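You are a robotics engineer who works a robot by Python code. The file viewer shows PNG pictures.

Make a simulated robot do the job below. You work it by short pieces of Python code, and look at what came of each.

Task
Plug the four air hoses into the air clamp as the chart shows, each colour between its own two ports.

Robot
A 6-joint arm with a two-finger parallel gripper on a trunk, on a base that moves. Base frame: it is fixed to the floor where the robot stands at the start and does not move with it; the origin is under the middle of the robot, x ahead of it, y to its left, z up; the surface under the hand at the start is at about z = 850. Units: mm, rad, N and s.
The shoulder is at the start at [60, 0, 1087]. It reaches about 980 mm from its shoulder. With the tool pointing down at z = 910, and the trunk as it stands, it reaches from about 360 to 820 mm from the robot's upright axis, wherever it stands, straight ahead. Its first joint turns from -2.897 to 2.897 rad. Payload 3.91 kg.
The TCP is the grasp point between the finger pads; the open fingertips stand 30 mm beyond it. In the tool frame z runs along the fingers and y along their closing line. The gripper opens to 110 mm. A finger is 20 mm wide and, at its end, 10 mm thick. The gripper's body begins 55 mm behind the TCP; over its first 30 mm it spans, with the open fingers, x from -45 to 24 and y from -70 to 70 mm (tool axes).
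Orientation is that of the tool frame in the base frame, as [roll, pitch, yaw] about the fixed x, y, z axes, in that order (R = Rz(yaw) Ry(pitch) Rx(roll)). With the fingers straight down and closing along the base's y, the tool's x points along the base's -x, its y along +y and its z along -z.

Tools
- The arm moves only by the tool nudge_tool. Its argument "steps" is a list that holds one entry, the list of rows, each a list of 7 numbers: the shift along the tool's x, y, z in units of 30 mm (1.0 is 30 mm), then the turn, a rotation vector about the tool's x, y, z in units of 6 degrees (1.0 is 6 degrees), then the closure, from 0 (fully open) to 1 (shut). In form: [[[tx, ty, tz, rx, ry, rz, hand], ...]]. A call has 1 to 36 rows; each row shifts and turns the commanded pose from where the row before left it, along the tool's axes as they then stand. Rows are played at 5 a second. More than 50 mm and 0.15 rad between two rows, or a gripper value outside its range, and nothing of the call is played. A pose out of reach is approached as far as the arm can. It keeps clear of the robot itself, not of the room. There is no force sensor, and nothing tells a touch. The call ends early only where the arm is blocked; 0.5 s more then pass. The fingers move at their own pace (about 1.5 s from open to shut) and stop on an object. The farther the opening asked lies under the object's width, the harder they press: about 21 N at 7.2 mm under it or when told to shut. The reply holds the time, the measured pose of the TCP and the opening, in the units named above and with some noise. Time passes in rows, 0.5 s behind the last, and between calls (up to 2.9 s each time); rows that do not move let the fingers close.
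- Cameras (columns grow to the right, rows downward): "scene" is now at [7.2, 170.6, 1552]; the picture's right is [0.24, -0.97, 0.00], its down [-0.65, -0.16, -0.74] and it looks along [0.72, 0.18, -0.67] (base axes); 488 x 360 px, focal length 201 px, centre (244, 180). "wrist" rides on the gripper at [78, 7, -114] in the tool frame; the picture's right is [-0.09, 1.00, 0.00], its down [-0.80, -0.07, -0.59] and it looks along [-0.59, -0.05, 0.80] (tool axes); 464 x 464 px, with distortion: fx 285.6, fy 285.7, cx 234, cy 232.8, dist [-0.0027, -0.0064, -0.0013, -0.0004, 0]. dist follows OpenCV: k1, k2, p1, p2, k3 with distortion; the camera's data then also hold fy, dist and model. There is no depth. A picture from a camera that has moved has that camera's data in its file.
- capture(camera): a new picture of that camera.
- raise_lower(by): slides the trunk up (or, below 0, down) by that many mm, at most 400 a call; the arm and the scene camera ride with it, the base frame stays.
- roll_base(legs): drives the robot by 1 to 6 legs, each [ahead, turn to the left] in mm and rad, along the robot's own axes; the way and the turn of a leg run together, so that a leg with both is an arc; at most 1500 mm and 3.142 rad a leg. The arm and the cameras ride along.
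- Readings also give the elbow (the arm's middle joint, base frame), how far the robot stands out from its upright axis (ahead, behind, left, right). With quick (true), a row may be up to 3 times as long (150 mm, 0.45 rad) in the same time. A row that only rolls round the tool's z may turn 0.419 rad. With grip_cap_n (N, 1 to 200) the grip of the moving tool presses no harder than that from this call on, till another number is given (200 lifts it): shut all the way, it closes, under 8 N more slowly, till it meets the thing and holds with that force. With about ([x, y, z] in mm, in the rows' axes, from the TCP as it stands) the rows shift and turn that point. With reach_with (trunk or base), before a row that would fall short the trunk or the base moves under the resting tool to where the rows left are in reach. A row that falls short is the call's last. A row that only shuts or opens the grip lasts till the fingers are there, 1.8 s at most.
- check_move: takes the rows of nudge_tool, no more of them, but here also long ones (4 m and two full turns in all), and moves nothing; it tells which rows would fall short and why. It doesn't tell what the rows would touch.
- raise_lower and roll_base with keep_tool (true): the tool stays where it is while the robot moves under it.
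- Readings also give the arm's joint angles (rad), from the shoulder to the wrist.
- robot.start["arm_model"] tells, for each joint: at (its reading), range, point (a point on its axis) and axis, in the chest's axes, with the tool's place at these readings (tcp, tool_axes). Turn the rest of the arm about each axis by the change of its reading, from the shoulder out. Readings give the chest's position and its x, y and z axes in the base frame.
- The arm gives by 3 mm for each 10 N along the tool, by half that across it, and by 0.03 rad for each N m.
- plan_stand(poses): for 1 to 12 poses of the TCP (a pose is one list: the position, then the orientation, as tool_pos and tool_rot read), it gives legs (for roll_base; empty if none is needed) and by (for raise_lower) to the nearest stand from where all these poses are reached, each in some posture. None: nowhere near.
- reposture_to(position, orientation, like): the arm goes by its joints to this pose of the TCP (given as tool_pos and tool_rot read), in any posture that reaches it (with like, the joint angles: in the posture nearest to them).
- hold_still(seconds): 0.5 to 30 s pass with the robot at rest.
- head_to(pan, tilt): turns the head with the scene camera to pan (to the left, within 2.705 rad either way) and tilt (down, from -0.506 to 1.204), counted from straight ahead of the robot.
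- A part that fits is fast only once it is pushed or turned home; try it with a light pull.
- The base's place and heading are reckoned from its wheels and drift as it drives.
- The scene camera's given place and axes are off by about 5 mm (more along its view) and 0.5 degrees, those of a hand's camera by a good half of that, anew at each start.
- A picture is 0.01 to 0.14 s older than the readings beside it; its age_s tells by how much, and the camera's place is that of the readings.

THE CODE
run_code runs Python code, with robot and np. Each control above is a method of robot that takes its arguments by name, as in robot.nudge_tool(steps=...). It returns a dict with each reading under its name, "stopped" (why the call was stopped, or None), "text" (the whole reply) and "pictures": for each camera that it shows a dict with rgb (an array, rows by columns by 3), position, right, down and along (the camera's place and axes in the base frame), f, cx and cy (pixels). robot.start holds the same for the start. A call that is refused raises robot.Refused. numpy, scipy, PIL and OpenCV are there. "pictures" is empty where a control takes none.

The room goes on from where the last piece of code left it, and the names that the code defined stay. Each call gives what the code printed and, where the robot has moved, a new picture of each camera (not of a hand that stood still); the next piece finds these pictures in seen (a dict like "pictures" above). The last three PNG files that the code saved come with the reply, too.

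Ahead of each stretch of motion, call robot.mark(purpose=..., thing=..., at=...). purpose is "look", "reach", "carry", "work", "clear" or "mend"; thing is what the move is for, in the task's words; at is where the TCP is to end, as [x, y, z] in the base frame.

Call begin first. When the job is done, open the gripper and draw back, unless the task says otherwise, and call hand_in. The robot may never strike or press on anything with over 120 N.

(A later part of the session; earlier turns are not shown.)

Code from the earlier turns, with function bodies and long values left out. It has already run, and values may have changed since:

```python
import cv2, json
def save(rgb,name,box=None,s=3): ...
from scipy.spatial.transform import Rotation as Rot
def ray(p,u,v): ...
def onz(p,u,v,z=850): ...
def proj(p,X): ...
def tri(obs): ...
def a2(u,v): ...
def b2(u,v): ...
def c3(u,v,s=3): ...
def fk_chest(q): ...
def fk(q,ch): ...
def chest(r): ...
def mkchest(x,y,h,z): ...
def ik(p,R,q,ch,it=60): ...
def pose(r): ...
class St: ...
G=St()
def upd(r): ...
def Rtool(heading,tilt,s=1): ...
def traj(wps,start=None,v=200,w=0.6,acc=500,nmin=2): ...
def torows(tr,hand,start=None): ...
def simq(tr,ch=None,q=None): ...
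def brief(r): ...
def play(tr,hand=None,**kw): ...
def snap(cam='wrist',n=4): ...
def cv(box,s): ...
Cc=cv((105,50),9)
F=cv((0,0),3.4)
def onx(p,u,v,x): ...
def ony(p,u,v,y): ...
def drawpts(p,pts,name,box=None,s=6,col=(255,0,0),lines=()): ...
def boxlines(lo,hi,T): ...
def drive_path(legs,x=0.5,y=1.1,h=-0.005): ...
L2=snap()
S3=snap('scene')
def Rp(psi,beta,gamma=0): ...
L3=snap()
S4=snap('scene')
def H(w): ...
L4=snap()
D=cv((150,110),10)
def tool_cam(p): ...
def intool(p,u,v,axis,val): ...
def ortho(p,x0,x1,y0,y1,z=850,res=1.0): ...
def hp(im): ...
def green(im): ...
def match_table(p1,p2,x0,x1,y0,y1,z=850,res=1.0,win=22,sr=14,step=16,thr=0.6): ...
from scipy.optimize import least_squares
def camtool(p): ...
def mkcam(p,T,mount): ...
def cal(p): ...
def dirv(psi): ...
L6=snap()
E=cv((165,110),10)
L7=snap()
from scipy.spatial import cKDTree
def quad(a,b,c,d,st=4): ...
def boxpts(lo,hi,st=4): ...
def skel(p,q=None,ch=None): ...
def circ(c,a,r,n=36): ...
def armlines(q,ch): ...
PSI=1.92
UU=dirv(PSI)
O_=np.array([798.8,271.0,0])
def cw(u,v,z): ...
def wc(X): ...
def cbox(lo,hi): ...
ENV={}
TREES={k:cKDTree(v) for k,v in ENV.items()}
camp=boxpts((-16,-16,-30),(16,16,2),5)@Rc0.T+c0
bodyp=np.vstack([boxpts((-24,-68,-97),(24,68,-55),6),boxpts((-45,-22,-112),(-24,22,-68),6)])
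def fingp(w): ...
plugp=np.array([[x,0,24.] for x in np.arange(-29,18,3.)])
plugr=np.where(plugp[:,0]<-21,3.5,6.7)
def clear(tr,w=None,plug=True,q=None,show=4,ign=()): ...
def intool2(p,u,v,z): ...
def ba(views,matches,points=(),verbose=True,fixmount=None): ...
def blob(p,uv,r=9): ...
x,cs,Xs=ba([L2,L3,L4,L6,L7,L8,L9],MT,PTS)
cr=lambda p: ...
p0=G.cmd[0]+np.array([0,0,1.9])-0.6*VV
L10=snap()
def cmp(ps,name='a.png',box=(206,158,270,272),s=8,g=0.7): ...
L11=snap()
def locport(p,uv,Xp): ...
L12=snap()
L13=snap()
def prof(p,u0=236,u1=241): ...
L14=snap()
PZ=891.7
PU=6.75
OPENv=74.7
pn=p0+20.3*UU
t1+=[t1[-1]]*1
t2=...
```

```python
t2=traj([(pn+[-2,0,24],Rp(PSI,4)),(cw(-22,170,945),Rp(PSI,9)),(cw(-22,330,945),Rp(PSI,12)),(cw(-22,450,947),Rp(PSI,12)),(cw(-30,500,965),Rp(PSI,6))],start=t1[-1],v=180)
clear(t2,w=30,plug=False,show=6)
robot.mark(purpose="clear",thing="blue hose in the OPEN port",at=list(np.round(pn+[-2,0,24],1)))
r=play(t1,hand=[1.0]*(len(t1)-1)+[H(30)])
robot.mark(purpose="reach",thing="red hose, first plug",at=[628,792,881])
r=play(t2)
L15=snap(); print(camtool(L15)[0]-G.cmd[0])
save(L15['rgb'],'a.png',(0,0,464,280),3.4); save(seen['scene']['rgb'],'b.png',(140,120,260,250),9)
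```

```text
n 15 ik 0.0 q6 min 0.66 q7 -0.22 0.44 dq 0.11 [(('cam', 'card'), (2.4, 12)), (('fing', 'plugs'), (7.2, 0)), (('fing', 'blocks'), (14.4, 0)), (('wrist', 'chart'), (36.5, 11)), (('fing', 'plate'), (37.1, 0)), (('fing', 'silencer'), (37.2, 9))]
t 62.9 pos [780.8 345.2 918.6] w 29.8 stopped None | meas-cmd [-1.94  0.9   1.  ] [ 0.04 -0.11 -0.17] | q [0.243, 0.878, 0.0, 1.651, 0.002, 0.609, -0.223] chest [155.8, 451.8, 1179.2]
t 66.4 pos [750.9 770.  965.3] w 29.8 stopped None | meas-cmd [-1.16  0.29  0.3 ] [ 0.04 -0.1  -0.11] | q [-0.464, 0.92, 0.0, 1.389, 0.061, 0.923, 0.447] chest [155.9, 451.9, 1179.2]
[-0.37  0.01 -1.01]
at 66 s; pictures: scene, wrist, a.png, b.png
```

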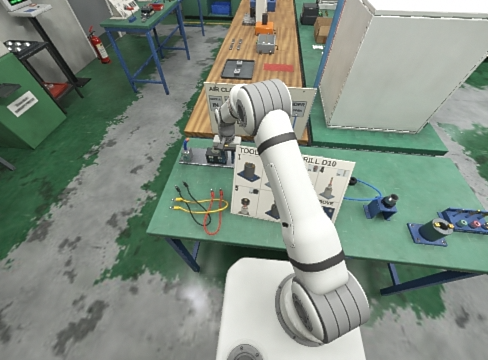

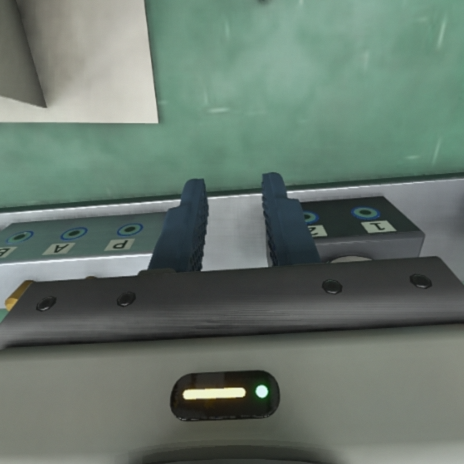

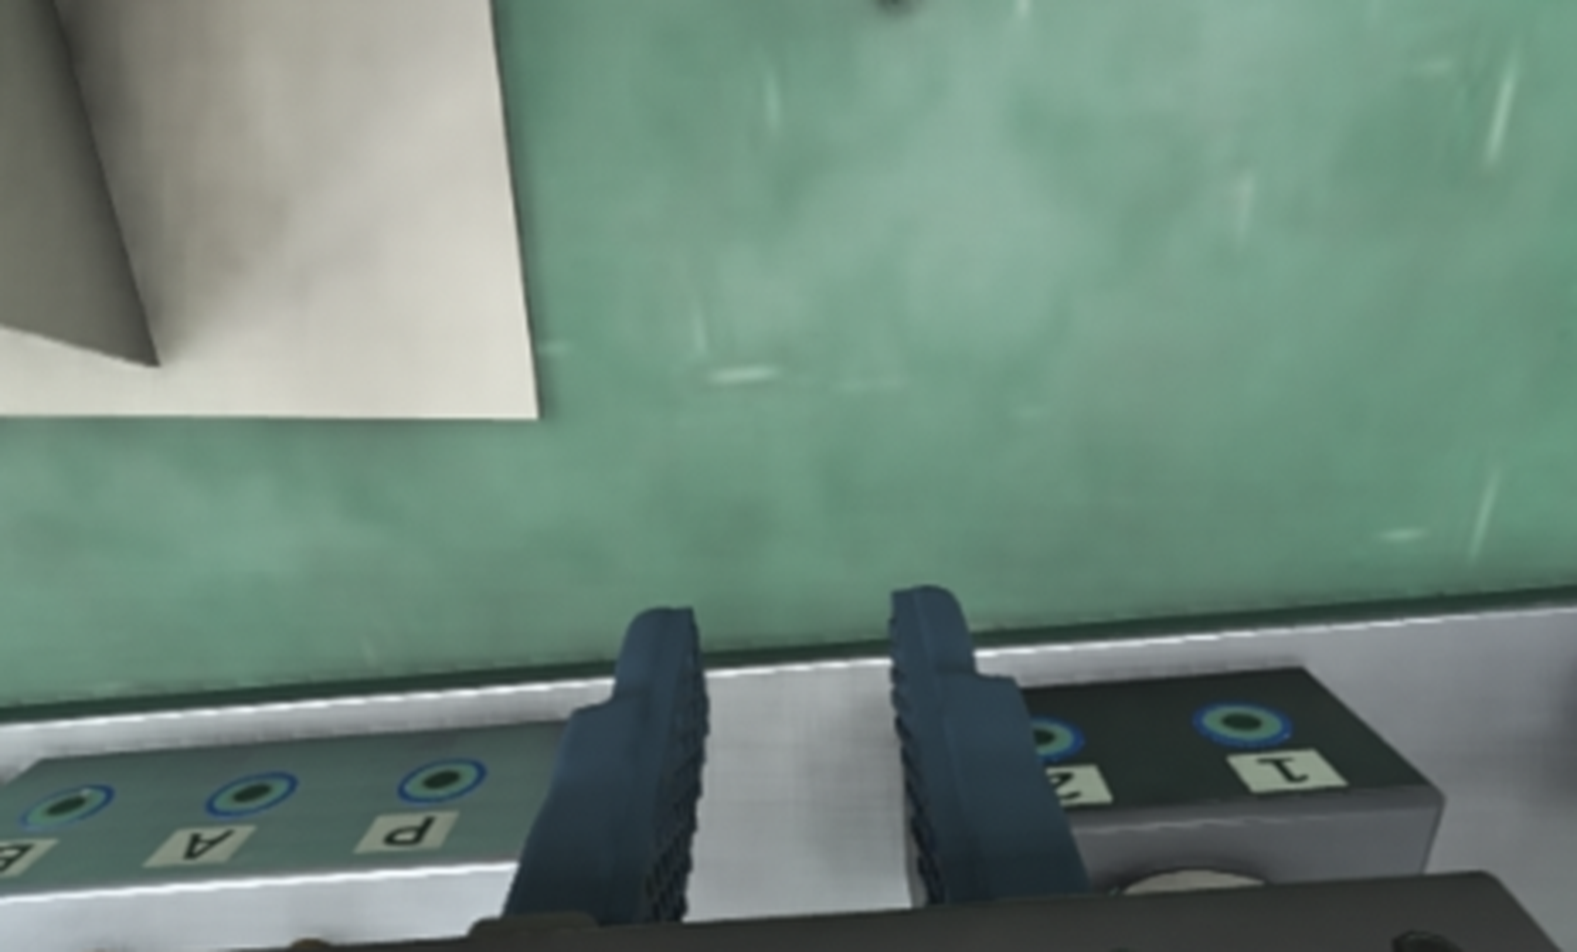

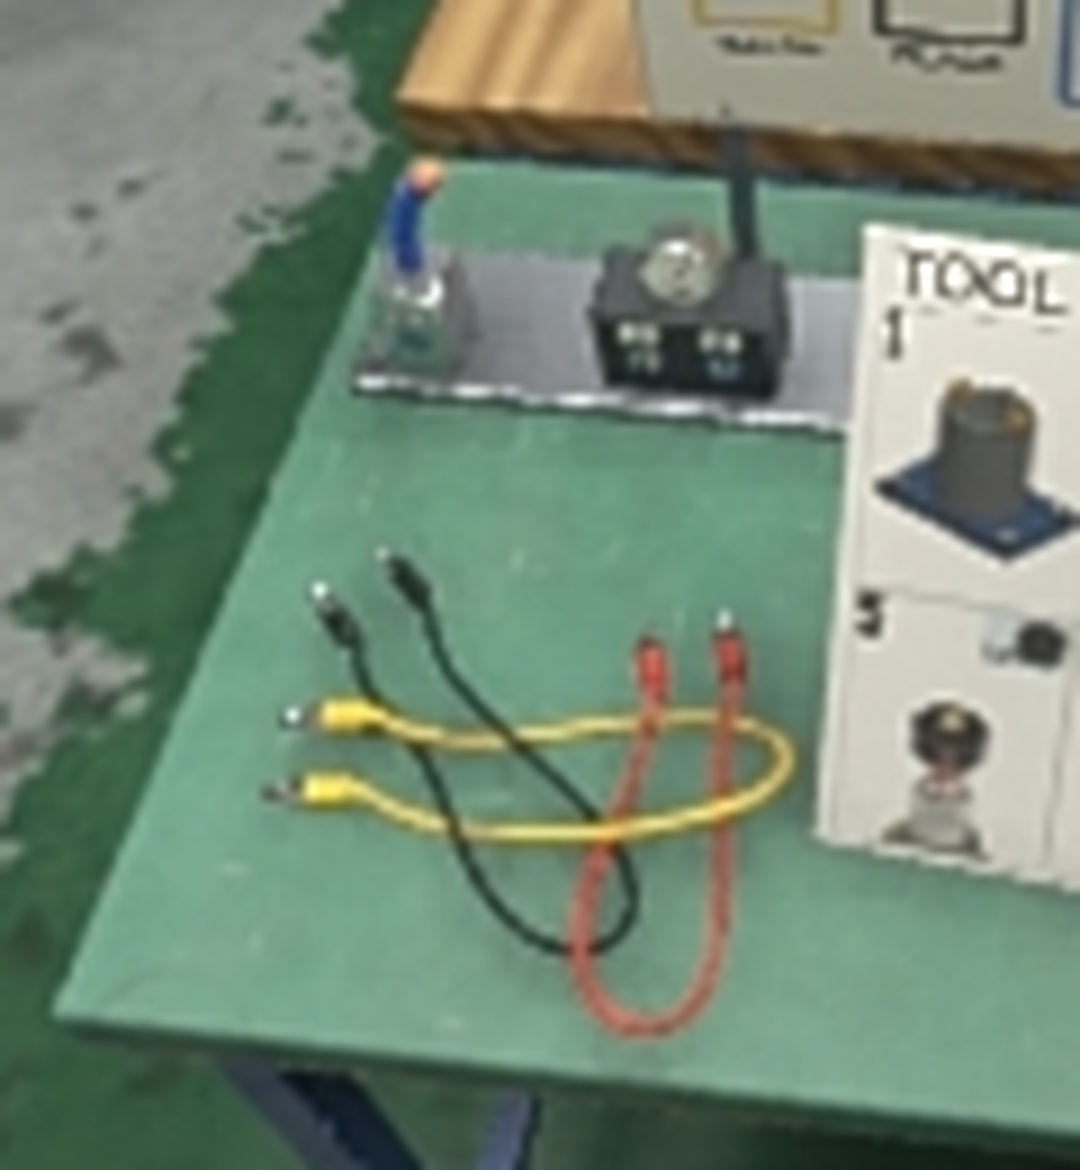

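```python
C15=cal(L15)
def onu(p,u,v,uu):
    o,d=ray(p,u,v); return o+d*(uu-(o-O_)@UU)/(d@UU)
PV={'OPEN':74.7,'SHUT':184.5}
for n,uv in dict(B=(66,805),A=(251,793),P=(443,779),R2=(1038,737),R1=(1242,722)).items():
    b=blob(L15,F(*uv),7)[0] if n!='R2' else F(*uv); X=onz(C15,*b,z=PZ); print(n,X,wc(X)); PV[n]=wc(X)[1]
print('foot corner now',onz(C15,*F(538,419),z=852.5),'before',onz(cal(L2),*F(902,622),z=852.5),'rib',onz(C15,*F(159,366),z=852.5),onz(cal(L3),*F(1514,411),z=852.5))
print('foot left edge',onz(C15,*F(490,5),z=852.5), 'red tip',onz(C15,*F(893,3),z=856.5))
S5=snap('scene'); d=np.abs(S5['rgb'].astype(float)-S4['rgb']).mean(2)
def shift(a,b,box):
    g=lambda p:p['rgb'][box[1]:box[3],box[0]:box[2]].astype(np.float32).mean(2)
    return cv2.phaseCorrelate(g(a),g(b),cv2.createHanningWindow((box[2]-box[0],box[3]-box[1]),cv2.CV_32F))[0]
print('card',shift(S4,S5,(226,165,262,222)),'hoses',shift(S4,S5,(165,178,230,240)))
for beta,gam in ((3,0),(3,5),(6,0)):
    R=Rp(14,beta,gam); pl=np.array([628,791,856.5]); tcp=pl-24.5*R[:,2]
    print(beta,gam); clear([(tcp,R),(tcp+[0,0,20],R),(tcp+[10,5,50],R),(tcp+[20,10,80],R)],w=30,plug=False)
```

```text
B [796.21 596.48 891.7 ] [  8.31 325.39 891.7 ]
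A [794.78 641.22 891.7 ] [  8.39 370.15 891.7 ]
P [793.35 685.99 891.7 ] [  8.45 414.94 891.7 ]
R2 [788.96 821.07 891.7 ] [  8.6  550.09 891.7 ]
R1 [787.35 865.56 891.7 ] [  8.48 594.61 891.7 ]
foot corner now [723.37 712.17 852.5 ] before [721.86 712.33 852.5 ] rib [708.08 630.43 852.5 ] [707.29 628.57 852.5 ]
foot left edge [649.86 716.77 852.5 ] red tip [654.14 791.92 856.5 ]
card (-0.0046543302320891655, -0.0017218466501489615) hoses (0.07226812998656129, -0.04106803678461546)
3 0
n 4 ik 0.0 q6 min 0.53 q7 0.39 0.4 dq 0.07 [(('body', 'card'), (2.0, 3)), (('wrist', 'card'), (18.3, 0)), (('fore', 'card'), (26.4, 0)), (('fing', 'card'), (42.0, 1))]
3 5
n 4 ik 0.0 q6 min 0.59 q7 0.52 0.55 dq 0.07 [(('body', 'card'), (3.4, 1)), (('wrist', 'card'), (33.4, 1)), (('fore', 'card'), (45.4, 0)), (('fing', 'card'), (45.5, 1))]
6 0
n 4 ik 0.0 q6 min 0.6 q7 0.36 0.37 dq 0.07 [(('body', 'card'), (4.1, 3)), (('wrist', 'card'), (19.3, 0)), (('fore', 'card'), (25.2, 0)), (('fing', 'card'), (45.1, 1))]
at 66 s; pictures: none, as the robot has not moved
```

```python
o,d=ray(cal(L2),*F(800,293)); n=np.array([0.063,1,0]); print('top-left on side plane',o+d*np.dot(np.array([723,712.2,0])-o,n)/np.dot(d,n))
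print('TL',tri([(S3,*c3(708,436)),(cal(L2),*F(800,293))]),'FL',onz(cal(L2),*F(572,629),z=852))
print('top edge L2',[onz(cal(L2),*F(*uv),z=1112) for uv in [(808,300),(813,900)]],'L3',[onz(cal(L3),*F(*uv),z=1112) for uv in [(760,0),(1570,157)]])
ENV['card']=np.vstack([quad((503+d,301,850),(530+d,727,850),(678+d,720,1114),(653+d,293,1114)) for d in (0,4)]); TREES['card']=cKDTree(ENV['card'])
def clear(tr,w=None,plug=True,q=None,show=4,ign=(),need=8):
    qs,es=simq(tr,q=q); ch=chest(G.r); best={}; fp=fingp(G.r['width'] if w is None else w)
    sub=[]; prev=None
    for (p,R),qq in zip(tr,qs):
        if prev is not None:
            sub.append(((p+prev[0])/2,Rot.from_matrix([R,prev[1]]).mean().as_matrix(),(qq+prev[2])/2))
        prev=(p,R,qq); sub.append(prev)
    for i,(p,R,qq) in enumerate(sub):
        P_,R_,pts,axs=fk(qq,ch); wv=pts[5]; ds=np.arange(0,330,15.)
        parts={'cam':(p+camp@R.T,0),'body':(p+bodyp@R.T,0),'fing':(p+fp@R.T,0),
               'wrist':(np.vstack([wv+np.outer(np.arange(0,111,10),R[:,2]),wv+10*axs[5],wv-10*axs[5]]),41),
               'fore':(wv-np.outer(ds,axs[4]),np.interp(ds,[0,140,190,330],[42,42,50,55])),
               'upper':(pts[1]+np.outer(np.linspace(0,1,15),pts[3]-pts[1]),75)}
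        if plug: parts['plug']=(p+plugp@R.T,plugr)
        for pn,(X,rad) in parts.items():
            for en,t in TREES.items():
                if (pn,en) in ign: continue
                d=(t.query(X,distance_upper_bound=200)[0]-rad).min()
                if d<best.get((pn,en),(1e9,))[0]: best[(pn,en)]=(round(float(d),1),i/2)
    b=sorted(best.items(),key=lambda kv:kv[1])
    G.ok=b[0][1][0]>=need and es.max()<1
    print('n',len(tr),'ik',round(es.max(),1),'q6min',np.abs(qs[:,5]).min().round(2),'q7',qs[:,6].min().round(2),qs[:,6].max().round(2),b[:show],'OK' if G.ok else 'TIGHT')
    return qs
def go(tr,hand=None,**kw):
    clear(tr,**kw); assert G.ok,'too tight'; return play(tr,hand)
for beta,gam in ((6,0),(8,0),(6,3)):
    R=Rp(14,beta,gam); pl=np.array([623,784,856.5]); tcp=pl-24.5*R[:,2]
    print(beta,gam); clear([(tcp,R),(tcp+[4,2,10],R),(tcp+[9,4,18],R),(tcp+[14,20,35],R),(tcp+[20,32,65],R)],w=30,plug=False)
tr=traj([((715,812,955),Rp(8,7)),((648,816,945),Rp(14,7))],v=150); clear(tr,w=30,plug=False);
```

```text
top-left on side plane [ 680.08  714.9  1113.85]
TL (array([ 680.92,  720.79, 1109.89]), [array([0.4, 0.5]), array([ 0.6, -2. ])]) FL [529.05 726.58 852.  ]
top edge L2 [array([ 682.43,  713.58, 1112.  ]), array([ 670.57,  522.84, 1112.  ])] L3 [array([ 657.85,  303.46, 1112.  ]), array([ 666.85,  447.77, 1112.  ])]
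6 0
n 5 ik 0.0 q6min 0.58 q7 0.35 0.39 [(('body', 'card'), (16.2, 1.0)), (('wrist', 'card'), (20.2, 0.0)), (('fore', 'card'), (27.3, 0.0)), (('fing', 'card'), (50.0, 0.0))] OK
8 0
n 5 ik 0.0 q6min 0.63 q7 0.33 0.37 [(('body', 'card'), (19.8, 1.0)), (('wrist', 'card'), (21.5, 0.0)), (('fore', 'card'), (26.9, 0.0)), (('cam', 'card'), (51.9, 0.0))] OK
6 3
n 5 ik 0.0 q6min 0.61 q7 0.44 0.46 [(('body', 'card'), (14.7, 1.0)), (('wrist', 'card'), (32.4, 0.0)), (('fore', 'card'), (38.7, 0.0)), (('fing', 'card'), (51.3, 0.0))] OK
n 6 ik 0.0 q6min 0.78 q7 0.38 0.44 [(('body', 'card'), (26.8, 5.0)), (('fing', 'blocks'), (39.5, 0.0)), (('cam', 'card'), (45.5, 0.0)), (('fing', 'gauge'), (49.9, 0.0))] OK
at 66 s; pictures: none, as the robot has not moved
```

```python
r=go(tr,w=30,plug=False)
L16=snap(); C16=cal(L16); print(camtool(L16)[0]-G.cmd[0])
save(L16['rgb'],'a.png',(0,0,464,280),3.4); save(L16['rgb'],'b.png',(140,70,280,200),10)
```

```text
n 6 ik 0.0 q6min 0.78 q7 0.38 0.44 [(('body', 'card'), (26.8, 5.0)), (('fing', 'blocks'), (39.5, 0.0)), (('cam', 'card'), (45.5, 0.0)), (('fing', 'gauge'), (49.9, 0.0))] OK
t 68.1 pos [646.8 817.7 944.1] w 29.8 stopped None | meas-cmd [-1.2  1.7 -0.9] [-0.13 -0.34 -0.13] | q [-0.63, 0.85, 0.0, 1.62, 0.068, 0.782, 0.391] chest [155.7, 451.9, 1179.2]
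[-2.36  0.53 -1.49]
at 68 s; pictures: scene, wrist, a.png, b.png
```

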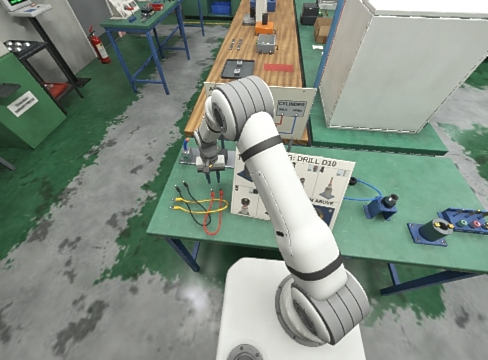

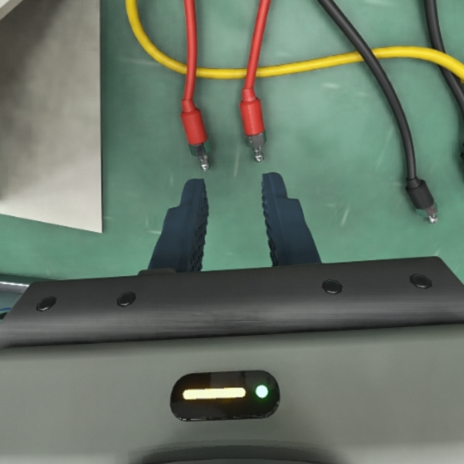

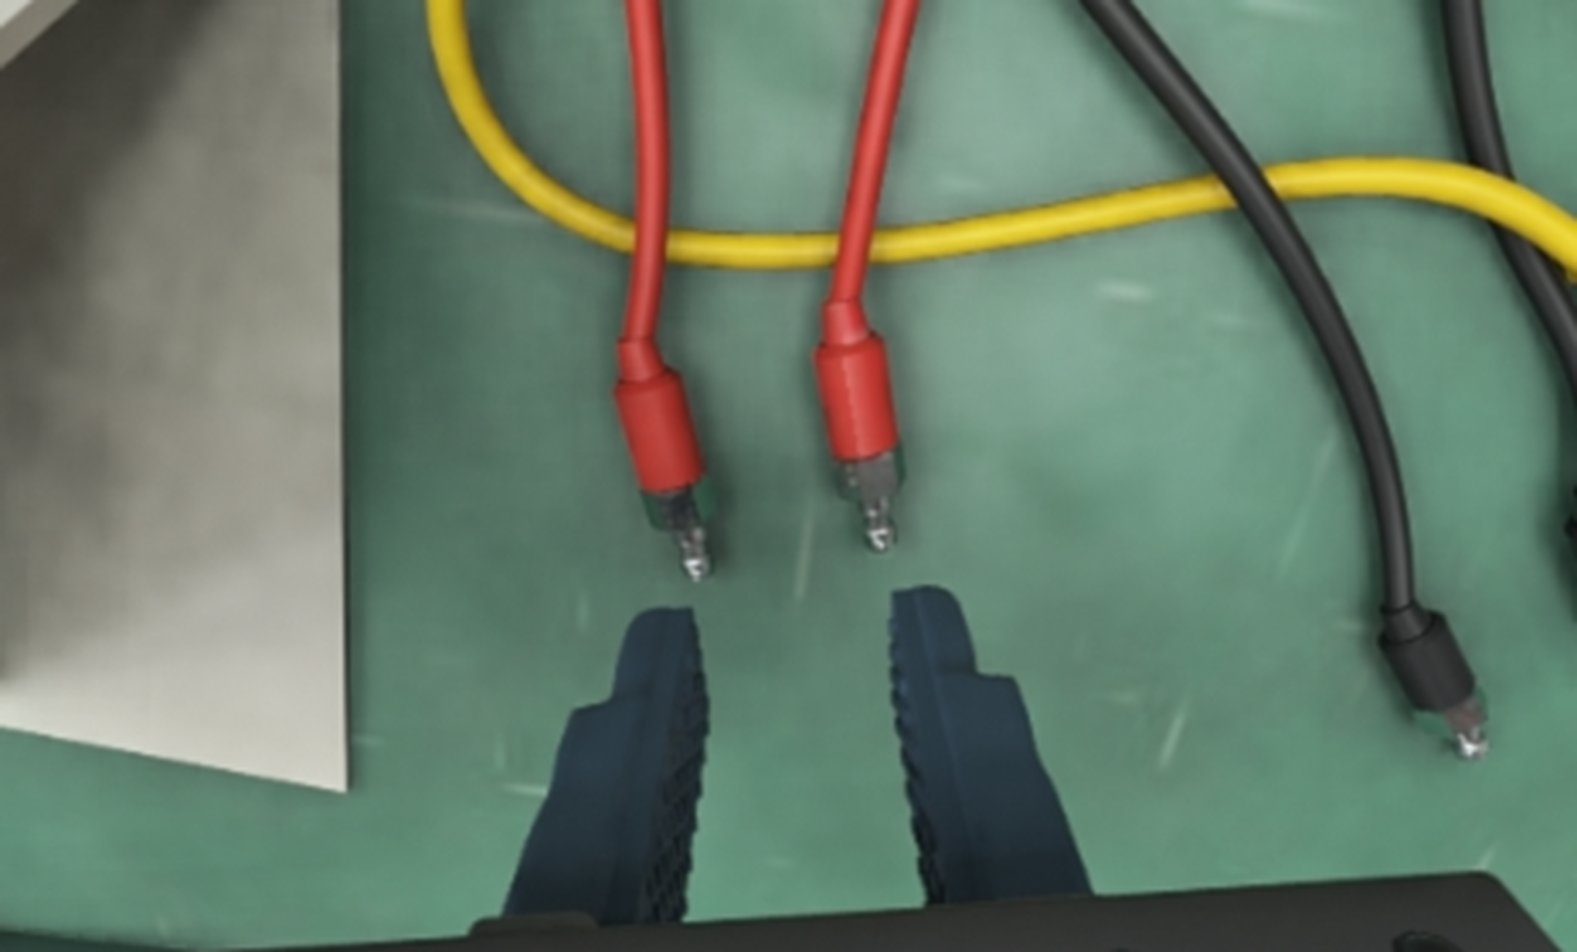

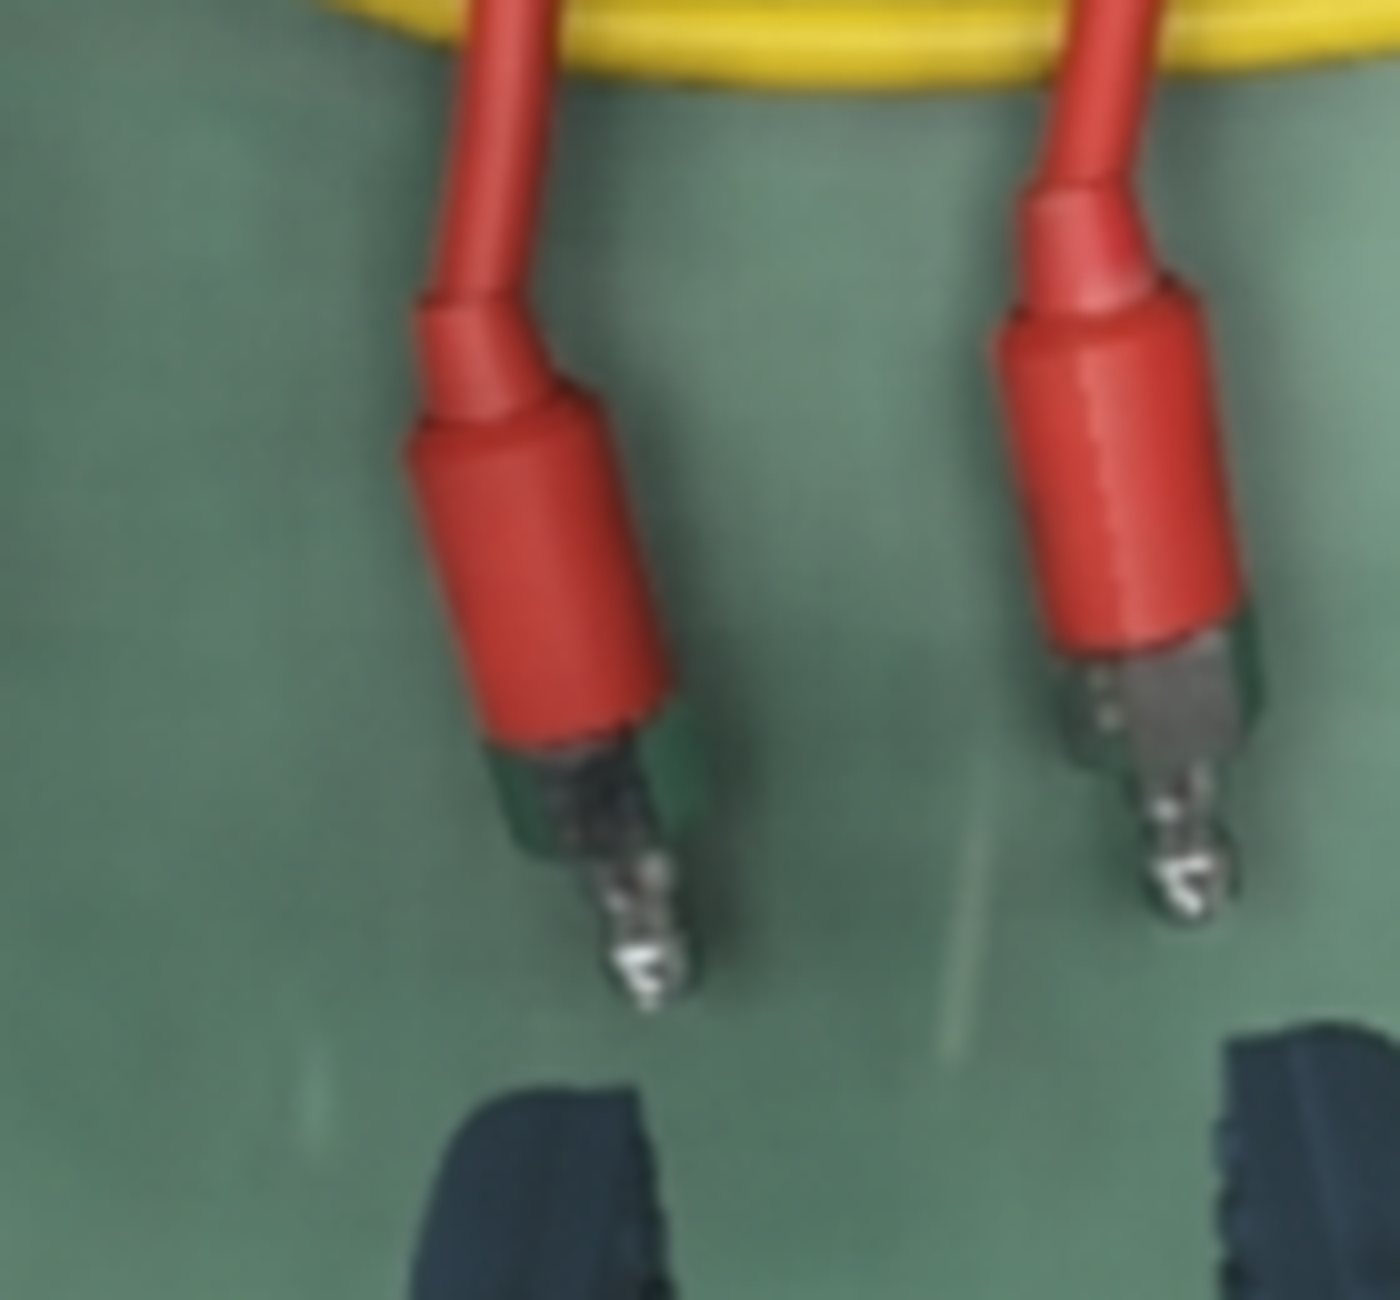

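```python
def plugfit(c,f,ball,rl,rr,z=None):
    z=G.tz+7 if z is None else z
    b=onz(c,*f(*ball),z=z); l=onz(c,*f(*rl),z=z); r_=onz(c,*f(*rr),z=z); m=(l+r_)/2
    psi=np.degrees(np.arctan2(b[1]-m[1],b[0]-m[0])); print('ball',b,'rear',m,'len',round(np.linalg.norm(b-m),2),'dia',round(np.linalg.norm(l-r_),2),'psi',round(psi,1))
    return b,m,psi
print('blue ref'); plugfit(cal(L4),D,(872,572),(703,160),(868,125)); plugfit(cal(L6),E,(732,1085),(565,570),(792,538))
b,m,psi=plugfit(C16,cv((140,70),10),(647,965),(408,455),(598,405))
def grasp_pose(b,m,psi,beta,gam=0,back=29.0):
    R=Rp(psi,beta,gam); pl=(b+m)/2+dirv(psi)*(37.7/2-back); pl[2]=G.tz+7
    zt=23+1.6-10*abs(np.sin(np.radians(beta)))*0.3  # plug axis along the tool's z
    tcp=pl-zt*R[:,2]; low=min((tcp+R@np.array([sx*10,sy*25,29.2]))[2] for sx in(-1,1) for sy in(-1,1))-G.tz
    print('tcp',tcp,'lowest finger corner above table',round(low,2)); return tcp,R
tcp,Rg=grasp_pose(b,m,psi,6)
above=tcp+np.array([5,1.5,19])
tr=traj([(tcp+[12,14,38],Rg),(above,Rg)],v=120,acc=300)
clear(tr+[(tcp,Rg)],w=30,plug=False)
if G.ok:
    r=play(tr); L17=snap(); C17=cal(L17); print(camtool(L17)[0]-G.cmd[0])
    drawpts(C17,[b,m],'a.png',(165,110,305,240),10)
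```

```text
blue ref
ball [704.2   -5.15 856.44] rear [713.1  -40.57 856.44] len 36.53 dia 13.26 psi 104.1
ball [702.85  -4.03 856.44] rear [712.15 -40.79 856.44] len 37.91 dia 13.62 psi 104.2
ball [648.63 793.64 856.44] rear [613.62 780.14 856.44] len 37.52 dia 13.49 psi 21.1
tcp [624.02 784.15 880.6 ] lowest finger corner above table 1.07
n 6 ik 0.0 q6min 0.58 q7 0.25 0.36 [(('body', 'card'), (17.5, 4.0)), (('wrist', 'card'), (22.6, 5.0)), (('fore', 'card'), (29.8, 5.0)), (('cam', 'card'), (47.8, 5.0))] OK
t 69.5 pos [629.7 787.  898.1] w 29.8 stopped None | meas-cmd [ 0.68  1.35 -1.5 ] [-0.22 -0.01  0.18] | q [-0.616, 0.88, 0.0, 1.737, 0.047, 0.628, 0.257] chest [155.7, 451.8, 1179.2]
[-0.25  1.    0.25]
at 70 s; pictures: scene, wrist, a.png
```

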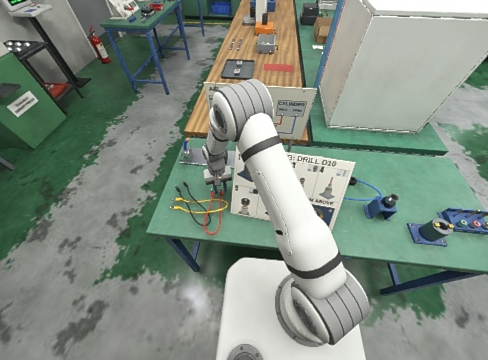

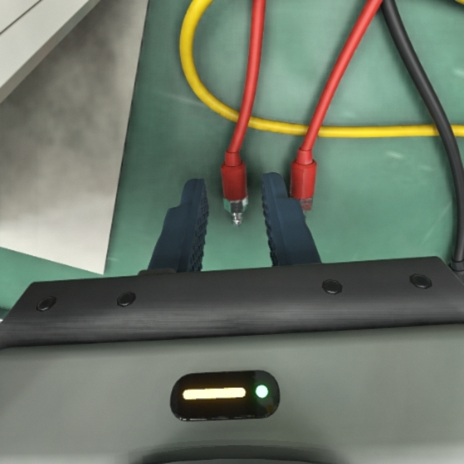

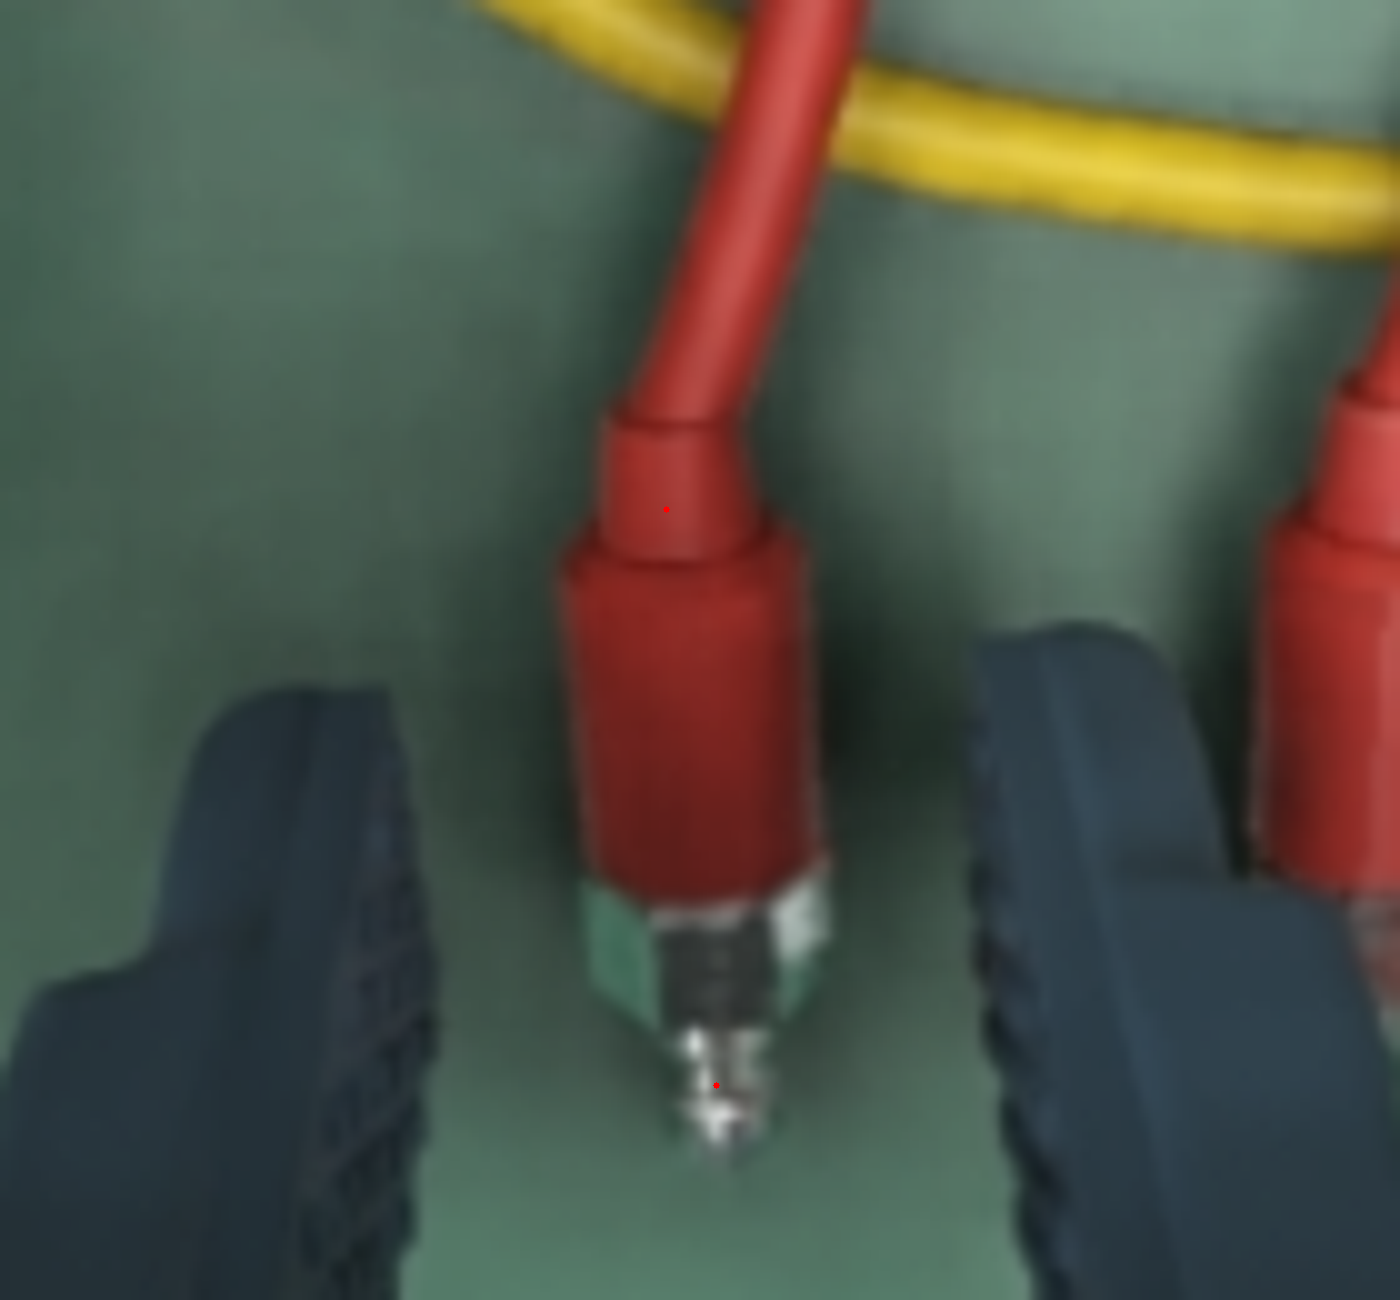

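```python
def lba(views,matches,points=(),known=(),verbose=True):
    """views' poses (mount fixed) from table matches, shared points and known points"""
    ids={p['id']:i for i,p in enumerate(views)}; n=len(views); m=len(points)
    X0=[tri([(cal(G.pics[i]),*uv) for i,uv in pt])[0] for pt in points]; T0=[camtool(p) for p in views]
    p0=views[0]; Kc=np.array([[p0['f'],0,p0['cx']],[0,p0['fy'],p0['cy']],[0,0,1.]])
    und=lambda uv:np.c_[cv2.undistortPoints(uv.reshape(-1,1,2).astype(float),Kc,np.array(p0['dist'],float))[:,0],np.ones(len(uv))]
    MM=[(ids[a],ids[b],und(np.array([q[3] for q in M])),und(np.array([q[4] for q in M]))) for a,b,M in matches if len(M)]
    cams=lambda x:[mkcam(p,(T0[i][0]+x[6*i:3+6*i],Rot.from_rotvec(x[3+6*i:6+6*i]).as_matrix()@T0[i][1]),G.mount) for i,p in enumerate(views)]
    def hit(c,d):
        d=d@np.stack([c['right'],c['down'],c['along']]); return c['position'][:2]+d[:,:2]*((G.tz-c['position'][2])/d[:,2:3])
    def res(x):
        cs=cams(x); d=x[:6*n].reshape(-1,6); r=[(d[:,:3]/0.8).ravel(),(d[:,3:]/0.002).ravel()]
        for a,b,u,v in MM:
            e=(hit(cs[a],u)-hit(cs[b],v)).ravel(); r.append(np.sign(e)*np.sqrt(np.log1p((e/0.4)**2)))
        for k,pt in enumerate(points):
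            for i,uv in pt: r.append((proj(cs[ids[i]],X0[k]+x[6*n+3*k:3+6*n+3*k])-uv)/0.35)
        for i,X,uv in known: r.append((proj(cs[ids[i]],X)-uv)/0.3)
        return np.concatenate(r)
    s=least_squares(res,np.zeros(6*n+3*m),x_scale=np.r_[([1]*3+[.003]*3)*n,[1]*3*m]); x=s.x; cs=cams(x)
    Xs=[X0[k]+x[6*n+3*k:3+6*n+3*k] for k in range(m)]
    if verbose:
        for i,p in enumerate(views): print(p['id'],x[6*i:3+6*i],np.degrees(x[3+6*i:6+6*i]),'vs cmd',cs[i]['tool'][0]-p['cmd'][0],np.degrees(Rot.from_matrix(cs[i]['tool'][1]@p['cmd'][1].T).as_rotvec()))
        for k,X in enumerate(Xs): print('pt',k,X,wc(X),[np.round(proj(cs[ids[i]],X)-uv,1).tolist() for i,uv in points[k]])
    return {p['id']:c for p,c in zip(views,cs)},Xs
def mt(p1,p2,x0,x1,y0,y1,**k):
    kw=dict(z=G.tz,res=0.6,sr=8,step=14,win=18); kw.update(k)
    M=match_table(cal(p1),cal(p2),x0,x1,y0,y1,**kw); print('matches',p1['id'],p2['id'],len(M)); return (p1['id'],p2['id'],M)
f16=cv((140,70),10)
ms=[mt(L16,L17,540,760,700,960),mt(L15,L16,640,780,700,940),mt(L15,L17,640,780,700,940)]
cs,Xq=lba([L15,L16,L17],ms,[[(L15['id'],F(538,419)),(L16['id'],F(347,792)),(L17['id'],(104,273.3))],[(L16['id'],f16(647,965)),(L17['id'],E(722,1105))],[(L16['id'],f16(503,430)),(L17['id'],E(680,555))]])
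c17=cs[L17['id']]
b,m,psi=plugfit(c17,E,(722,1105),(558,570),(803,540)); plugfit(cs[L16['id']],f16,(647,965),(408,455),(598,405))
```

```text
matches 19 20 15
matches 17 19 25
matches 17 20 0
17 [-0.43  0.34  0.22] [ 0.04  0.02 -0.01] vs cmd [-0.8   0.34 -0.78] [ 0.13 -0.09  0.  ]
19 [0.99 0.34 0.34] [ 0.04 -0.01 -0.01] vs cmd [-1.38  0.86 -1.15] [-0.17 -0.28 -0.2 ]
20 [-0.56 -0.67 -0.73] [-0.1  -0.02  0.01] vs cmd [-0.81  0.33 -0.47] [-0.14 -0.19  0.23]
pt 0 [723.03 712.41 852.11] [-60.94 443.7  852.11] [[-0.0, 0.1], [0.0, -0.2], [-0.0, 0.1]]
pt 1 [650.46 793.91 853.78] [-130.74  527.58  853.78] [[0.1, -0.1], [-0.1, 0.1]]
pt 2 [614.41 780.75 858.79] [-167.21  515.65  858.79] [[-0.1, 0.1], [0.1, -0.1]]
ball [649.01 793.57 856.44] rear [615.2  780.88 856.44] len 36.11 dia 14.31 psi 20.6
ball [649.72 794.01 856.44] rear [614.66 780.5  856.44] len 37.58 dia 13.51 psi 21.1
at 70 s; pictures: none, as the robot has not moved
```

```python
bb=onz(c17,*E(722,1105),z=855.5); mm=onz(c17,*E(680,555),z=858.9); print(bb,mm,np.linalg.norm(bb-mm))
off=c17['tool'][0]-L17['cmd'][0]; print('off',off)
Rg=Rp(20.8,9); pl=bb+(mm-bb)/np.linalg.norm(mm-bb)*29.0
tcp=pl-23.3*Rg[:,2]; print(tcp,min((tcp+Rg@np.array([sx*10,0,29.2]))[2] for sx in(-1,1))-G.tz)
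tr=traj([(tcp-off,Rg)],v=80,acc=250); clear(tr,w=30,plug=False)
tr=tr+[tr[-1],tr[-1]]
r=play(tr,hand=[G.hand]*(len(tr)-1)+[1.0])
L18=snap(); print(camtool(L18)[0]-G.cmd[0])
cmp([L7,L18],box=(206,158,270,256),s=10)
```

```text
[649.49 793.71 855.5 ] [614.46 780.69 858.9 ] 37.529040747009816
off [-0.81  0.33 -0.47]
[625.83 784.94 881.14] 1.2935015266249366
n 3 ik 0.0 q6min 0.63 q7 0.23 0.25 [(('body', 'card'), (19.8, 0.0)), (('wrist', 'card'), (25.2, 0.5)), (('fore', 'card'), (29.8, 2.0)), (('cam', 'card'), (46.1, 2.0))] OK
t 71.2 pos [624.4 787.3 881.8] w 12.9 stopped None | meas-cmd [-2.24  2.69  0.18] [-0.22 -0.15  0.13] | q [-0.613, 0.927, 0.0, 1.702, 0.07, 0.663, 0.243] chest [155.7, 451.9, 1179.2]
[-0.72  1.87 -1.21]
at 71 s; pictures: scene, wrist, a.png
```

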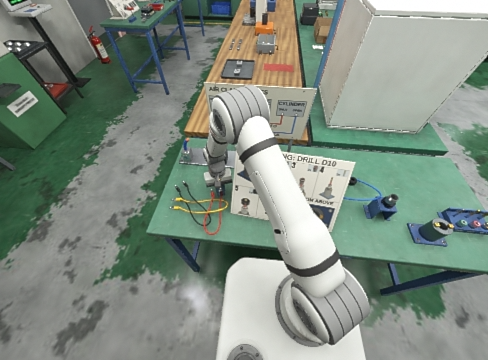

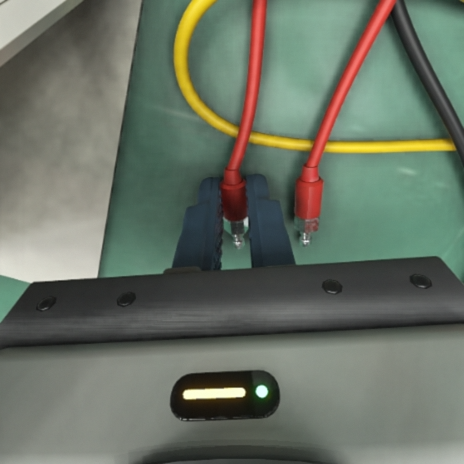

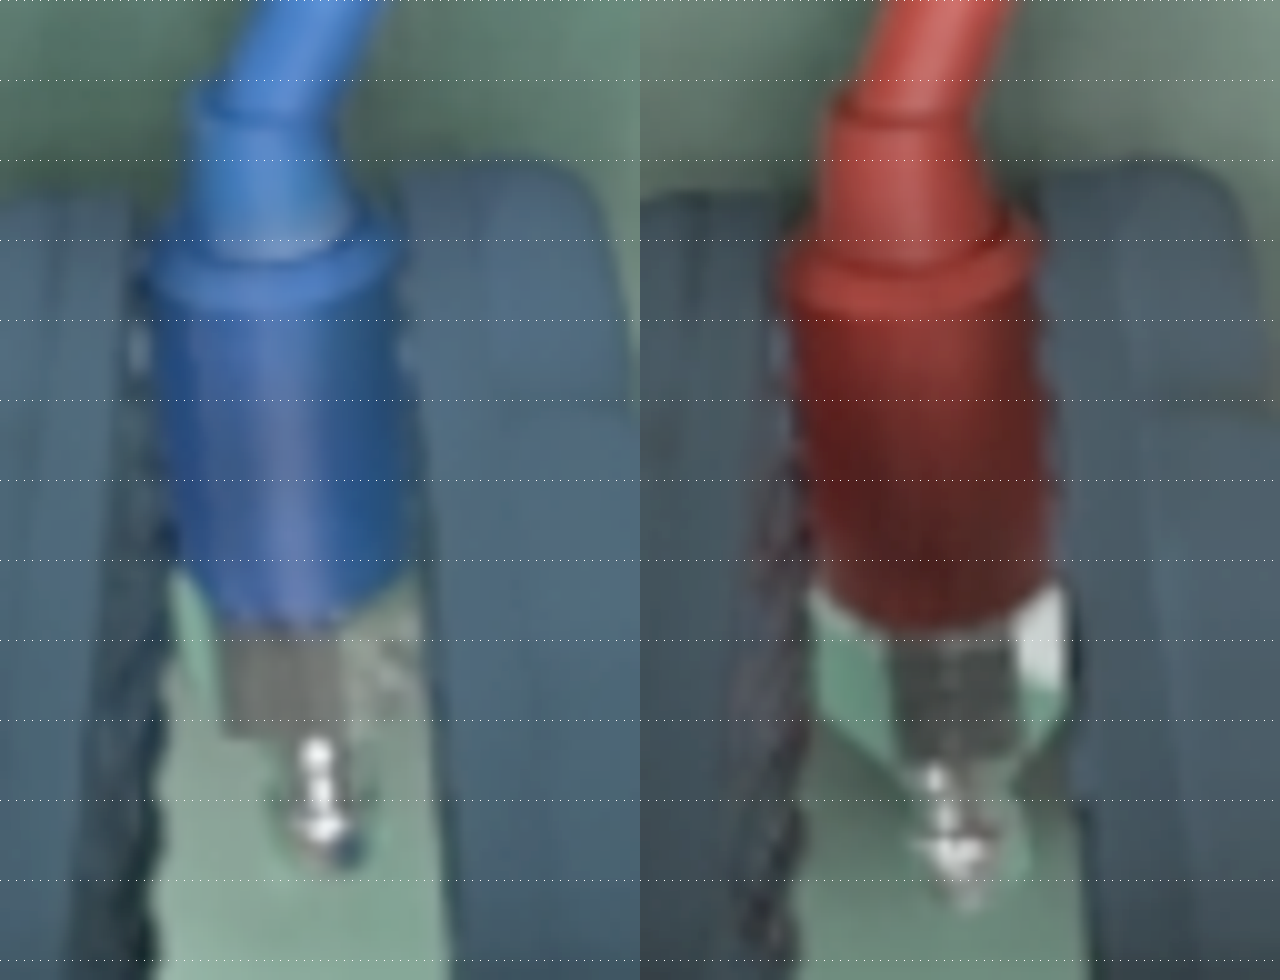

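```python
g0=G.cmd[0]
tr=traj([(g0+[10,6,18],Rp(20,9)),((690,800,925),Rp(5,8)),(cw(-34,490,925),Rp(-28,7))],v=130,acc=350)
qs=clear(tr); ok=G.ok
tr2=traj([(cw(-32,400,922),Rp(-35,6)),(cw(-32,260,922),Rp(-30,6)),(cw(-35,184.5,916),Rp(PSI,4))],start=tr[-1],v=130); clear(tr2,q=qs[-1],show=6)
if ok:
    robot.mark(purpose="carry",thing="red hose to the cylinder's SHUT port",at=list(np.round(cw(-14,184.5,916),1)))
    r=play(tr); L19=snap(); S6=snap('scene')
    save(L19['rgb'],'a.png',(0,0,464,280),3.4); save(S6['rgb'],'b.png',(140,120,260,250),9)
```

```text
n 10 ik 0.0 q6min 0.68 q7 0.24 0.87 [(('body', 'gauge'), (12.1, 7.0)), (('body', 'card'), (27.3, 0.0)), (('wrist', 'card'), (27.9, 0.0)), (('fore', 'card'), (31.8, 0.0))] OK
n 15 ik 0.0 q6min 0.63 q7 -0.03 0.87 [(('plug', 'blocks'), (14.0, 12.5)), (('cam', 'card'), (16.1, 3.0)), (('fing', 'blocks'), (20.5, 4.0)), (('cam', 'rib'), (22.0, 6.5)), (('body', 'rib'), (26.2, 3.0)), (('plug', 'plate'), (27.5, 14.0))] OK
t 73.7 pos [747.5 759.6 925.7] w 12.9 stopped None | meas-cmd [-0.9   0.01  0.7 ] [ 0.05 -0.23  0.1 ] | q [-0.436, 0.958, 0.0, 1.443, 0.138, 0.808, 0.878] chest [155.7, 451.9, 1179.2]
at 74 s; pictures: scene, wrist, a.png, b.png
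```

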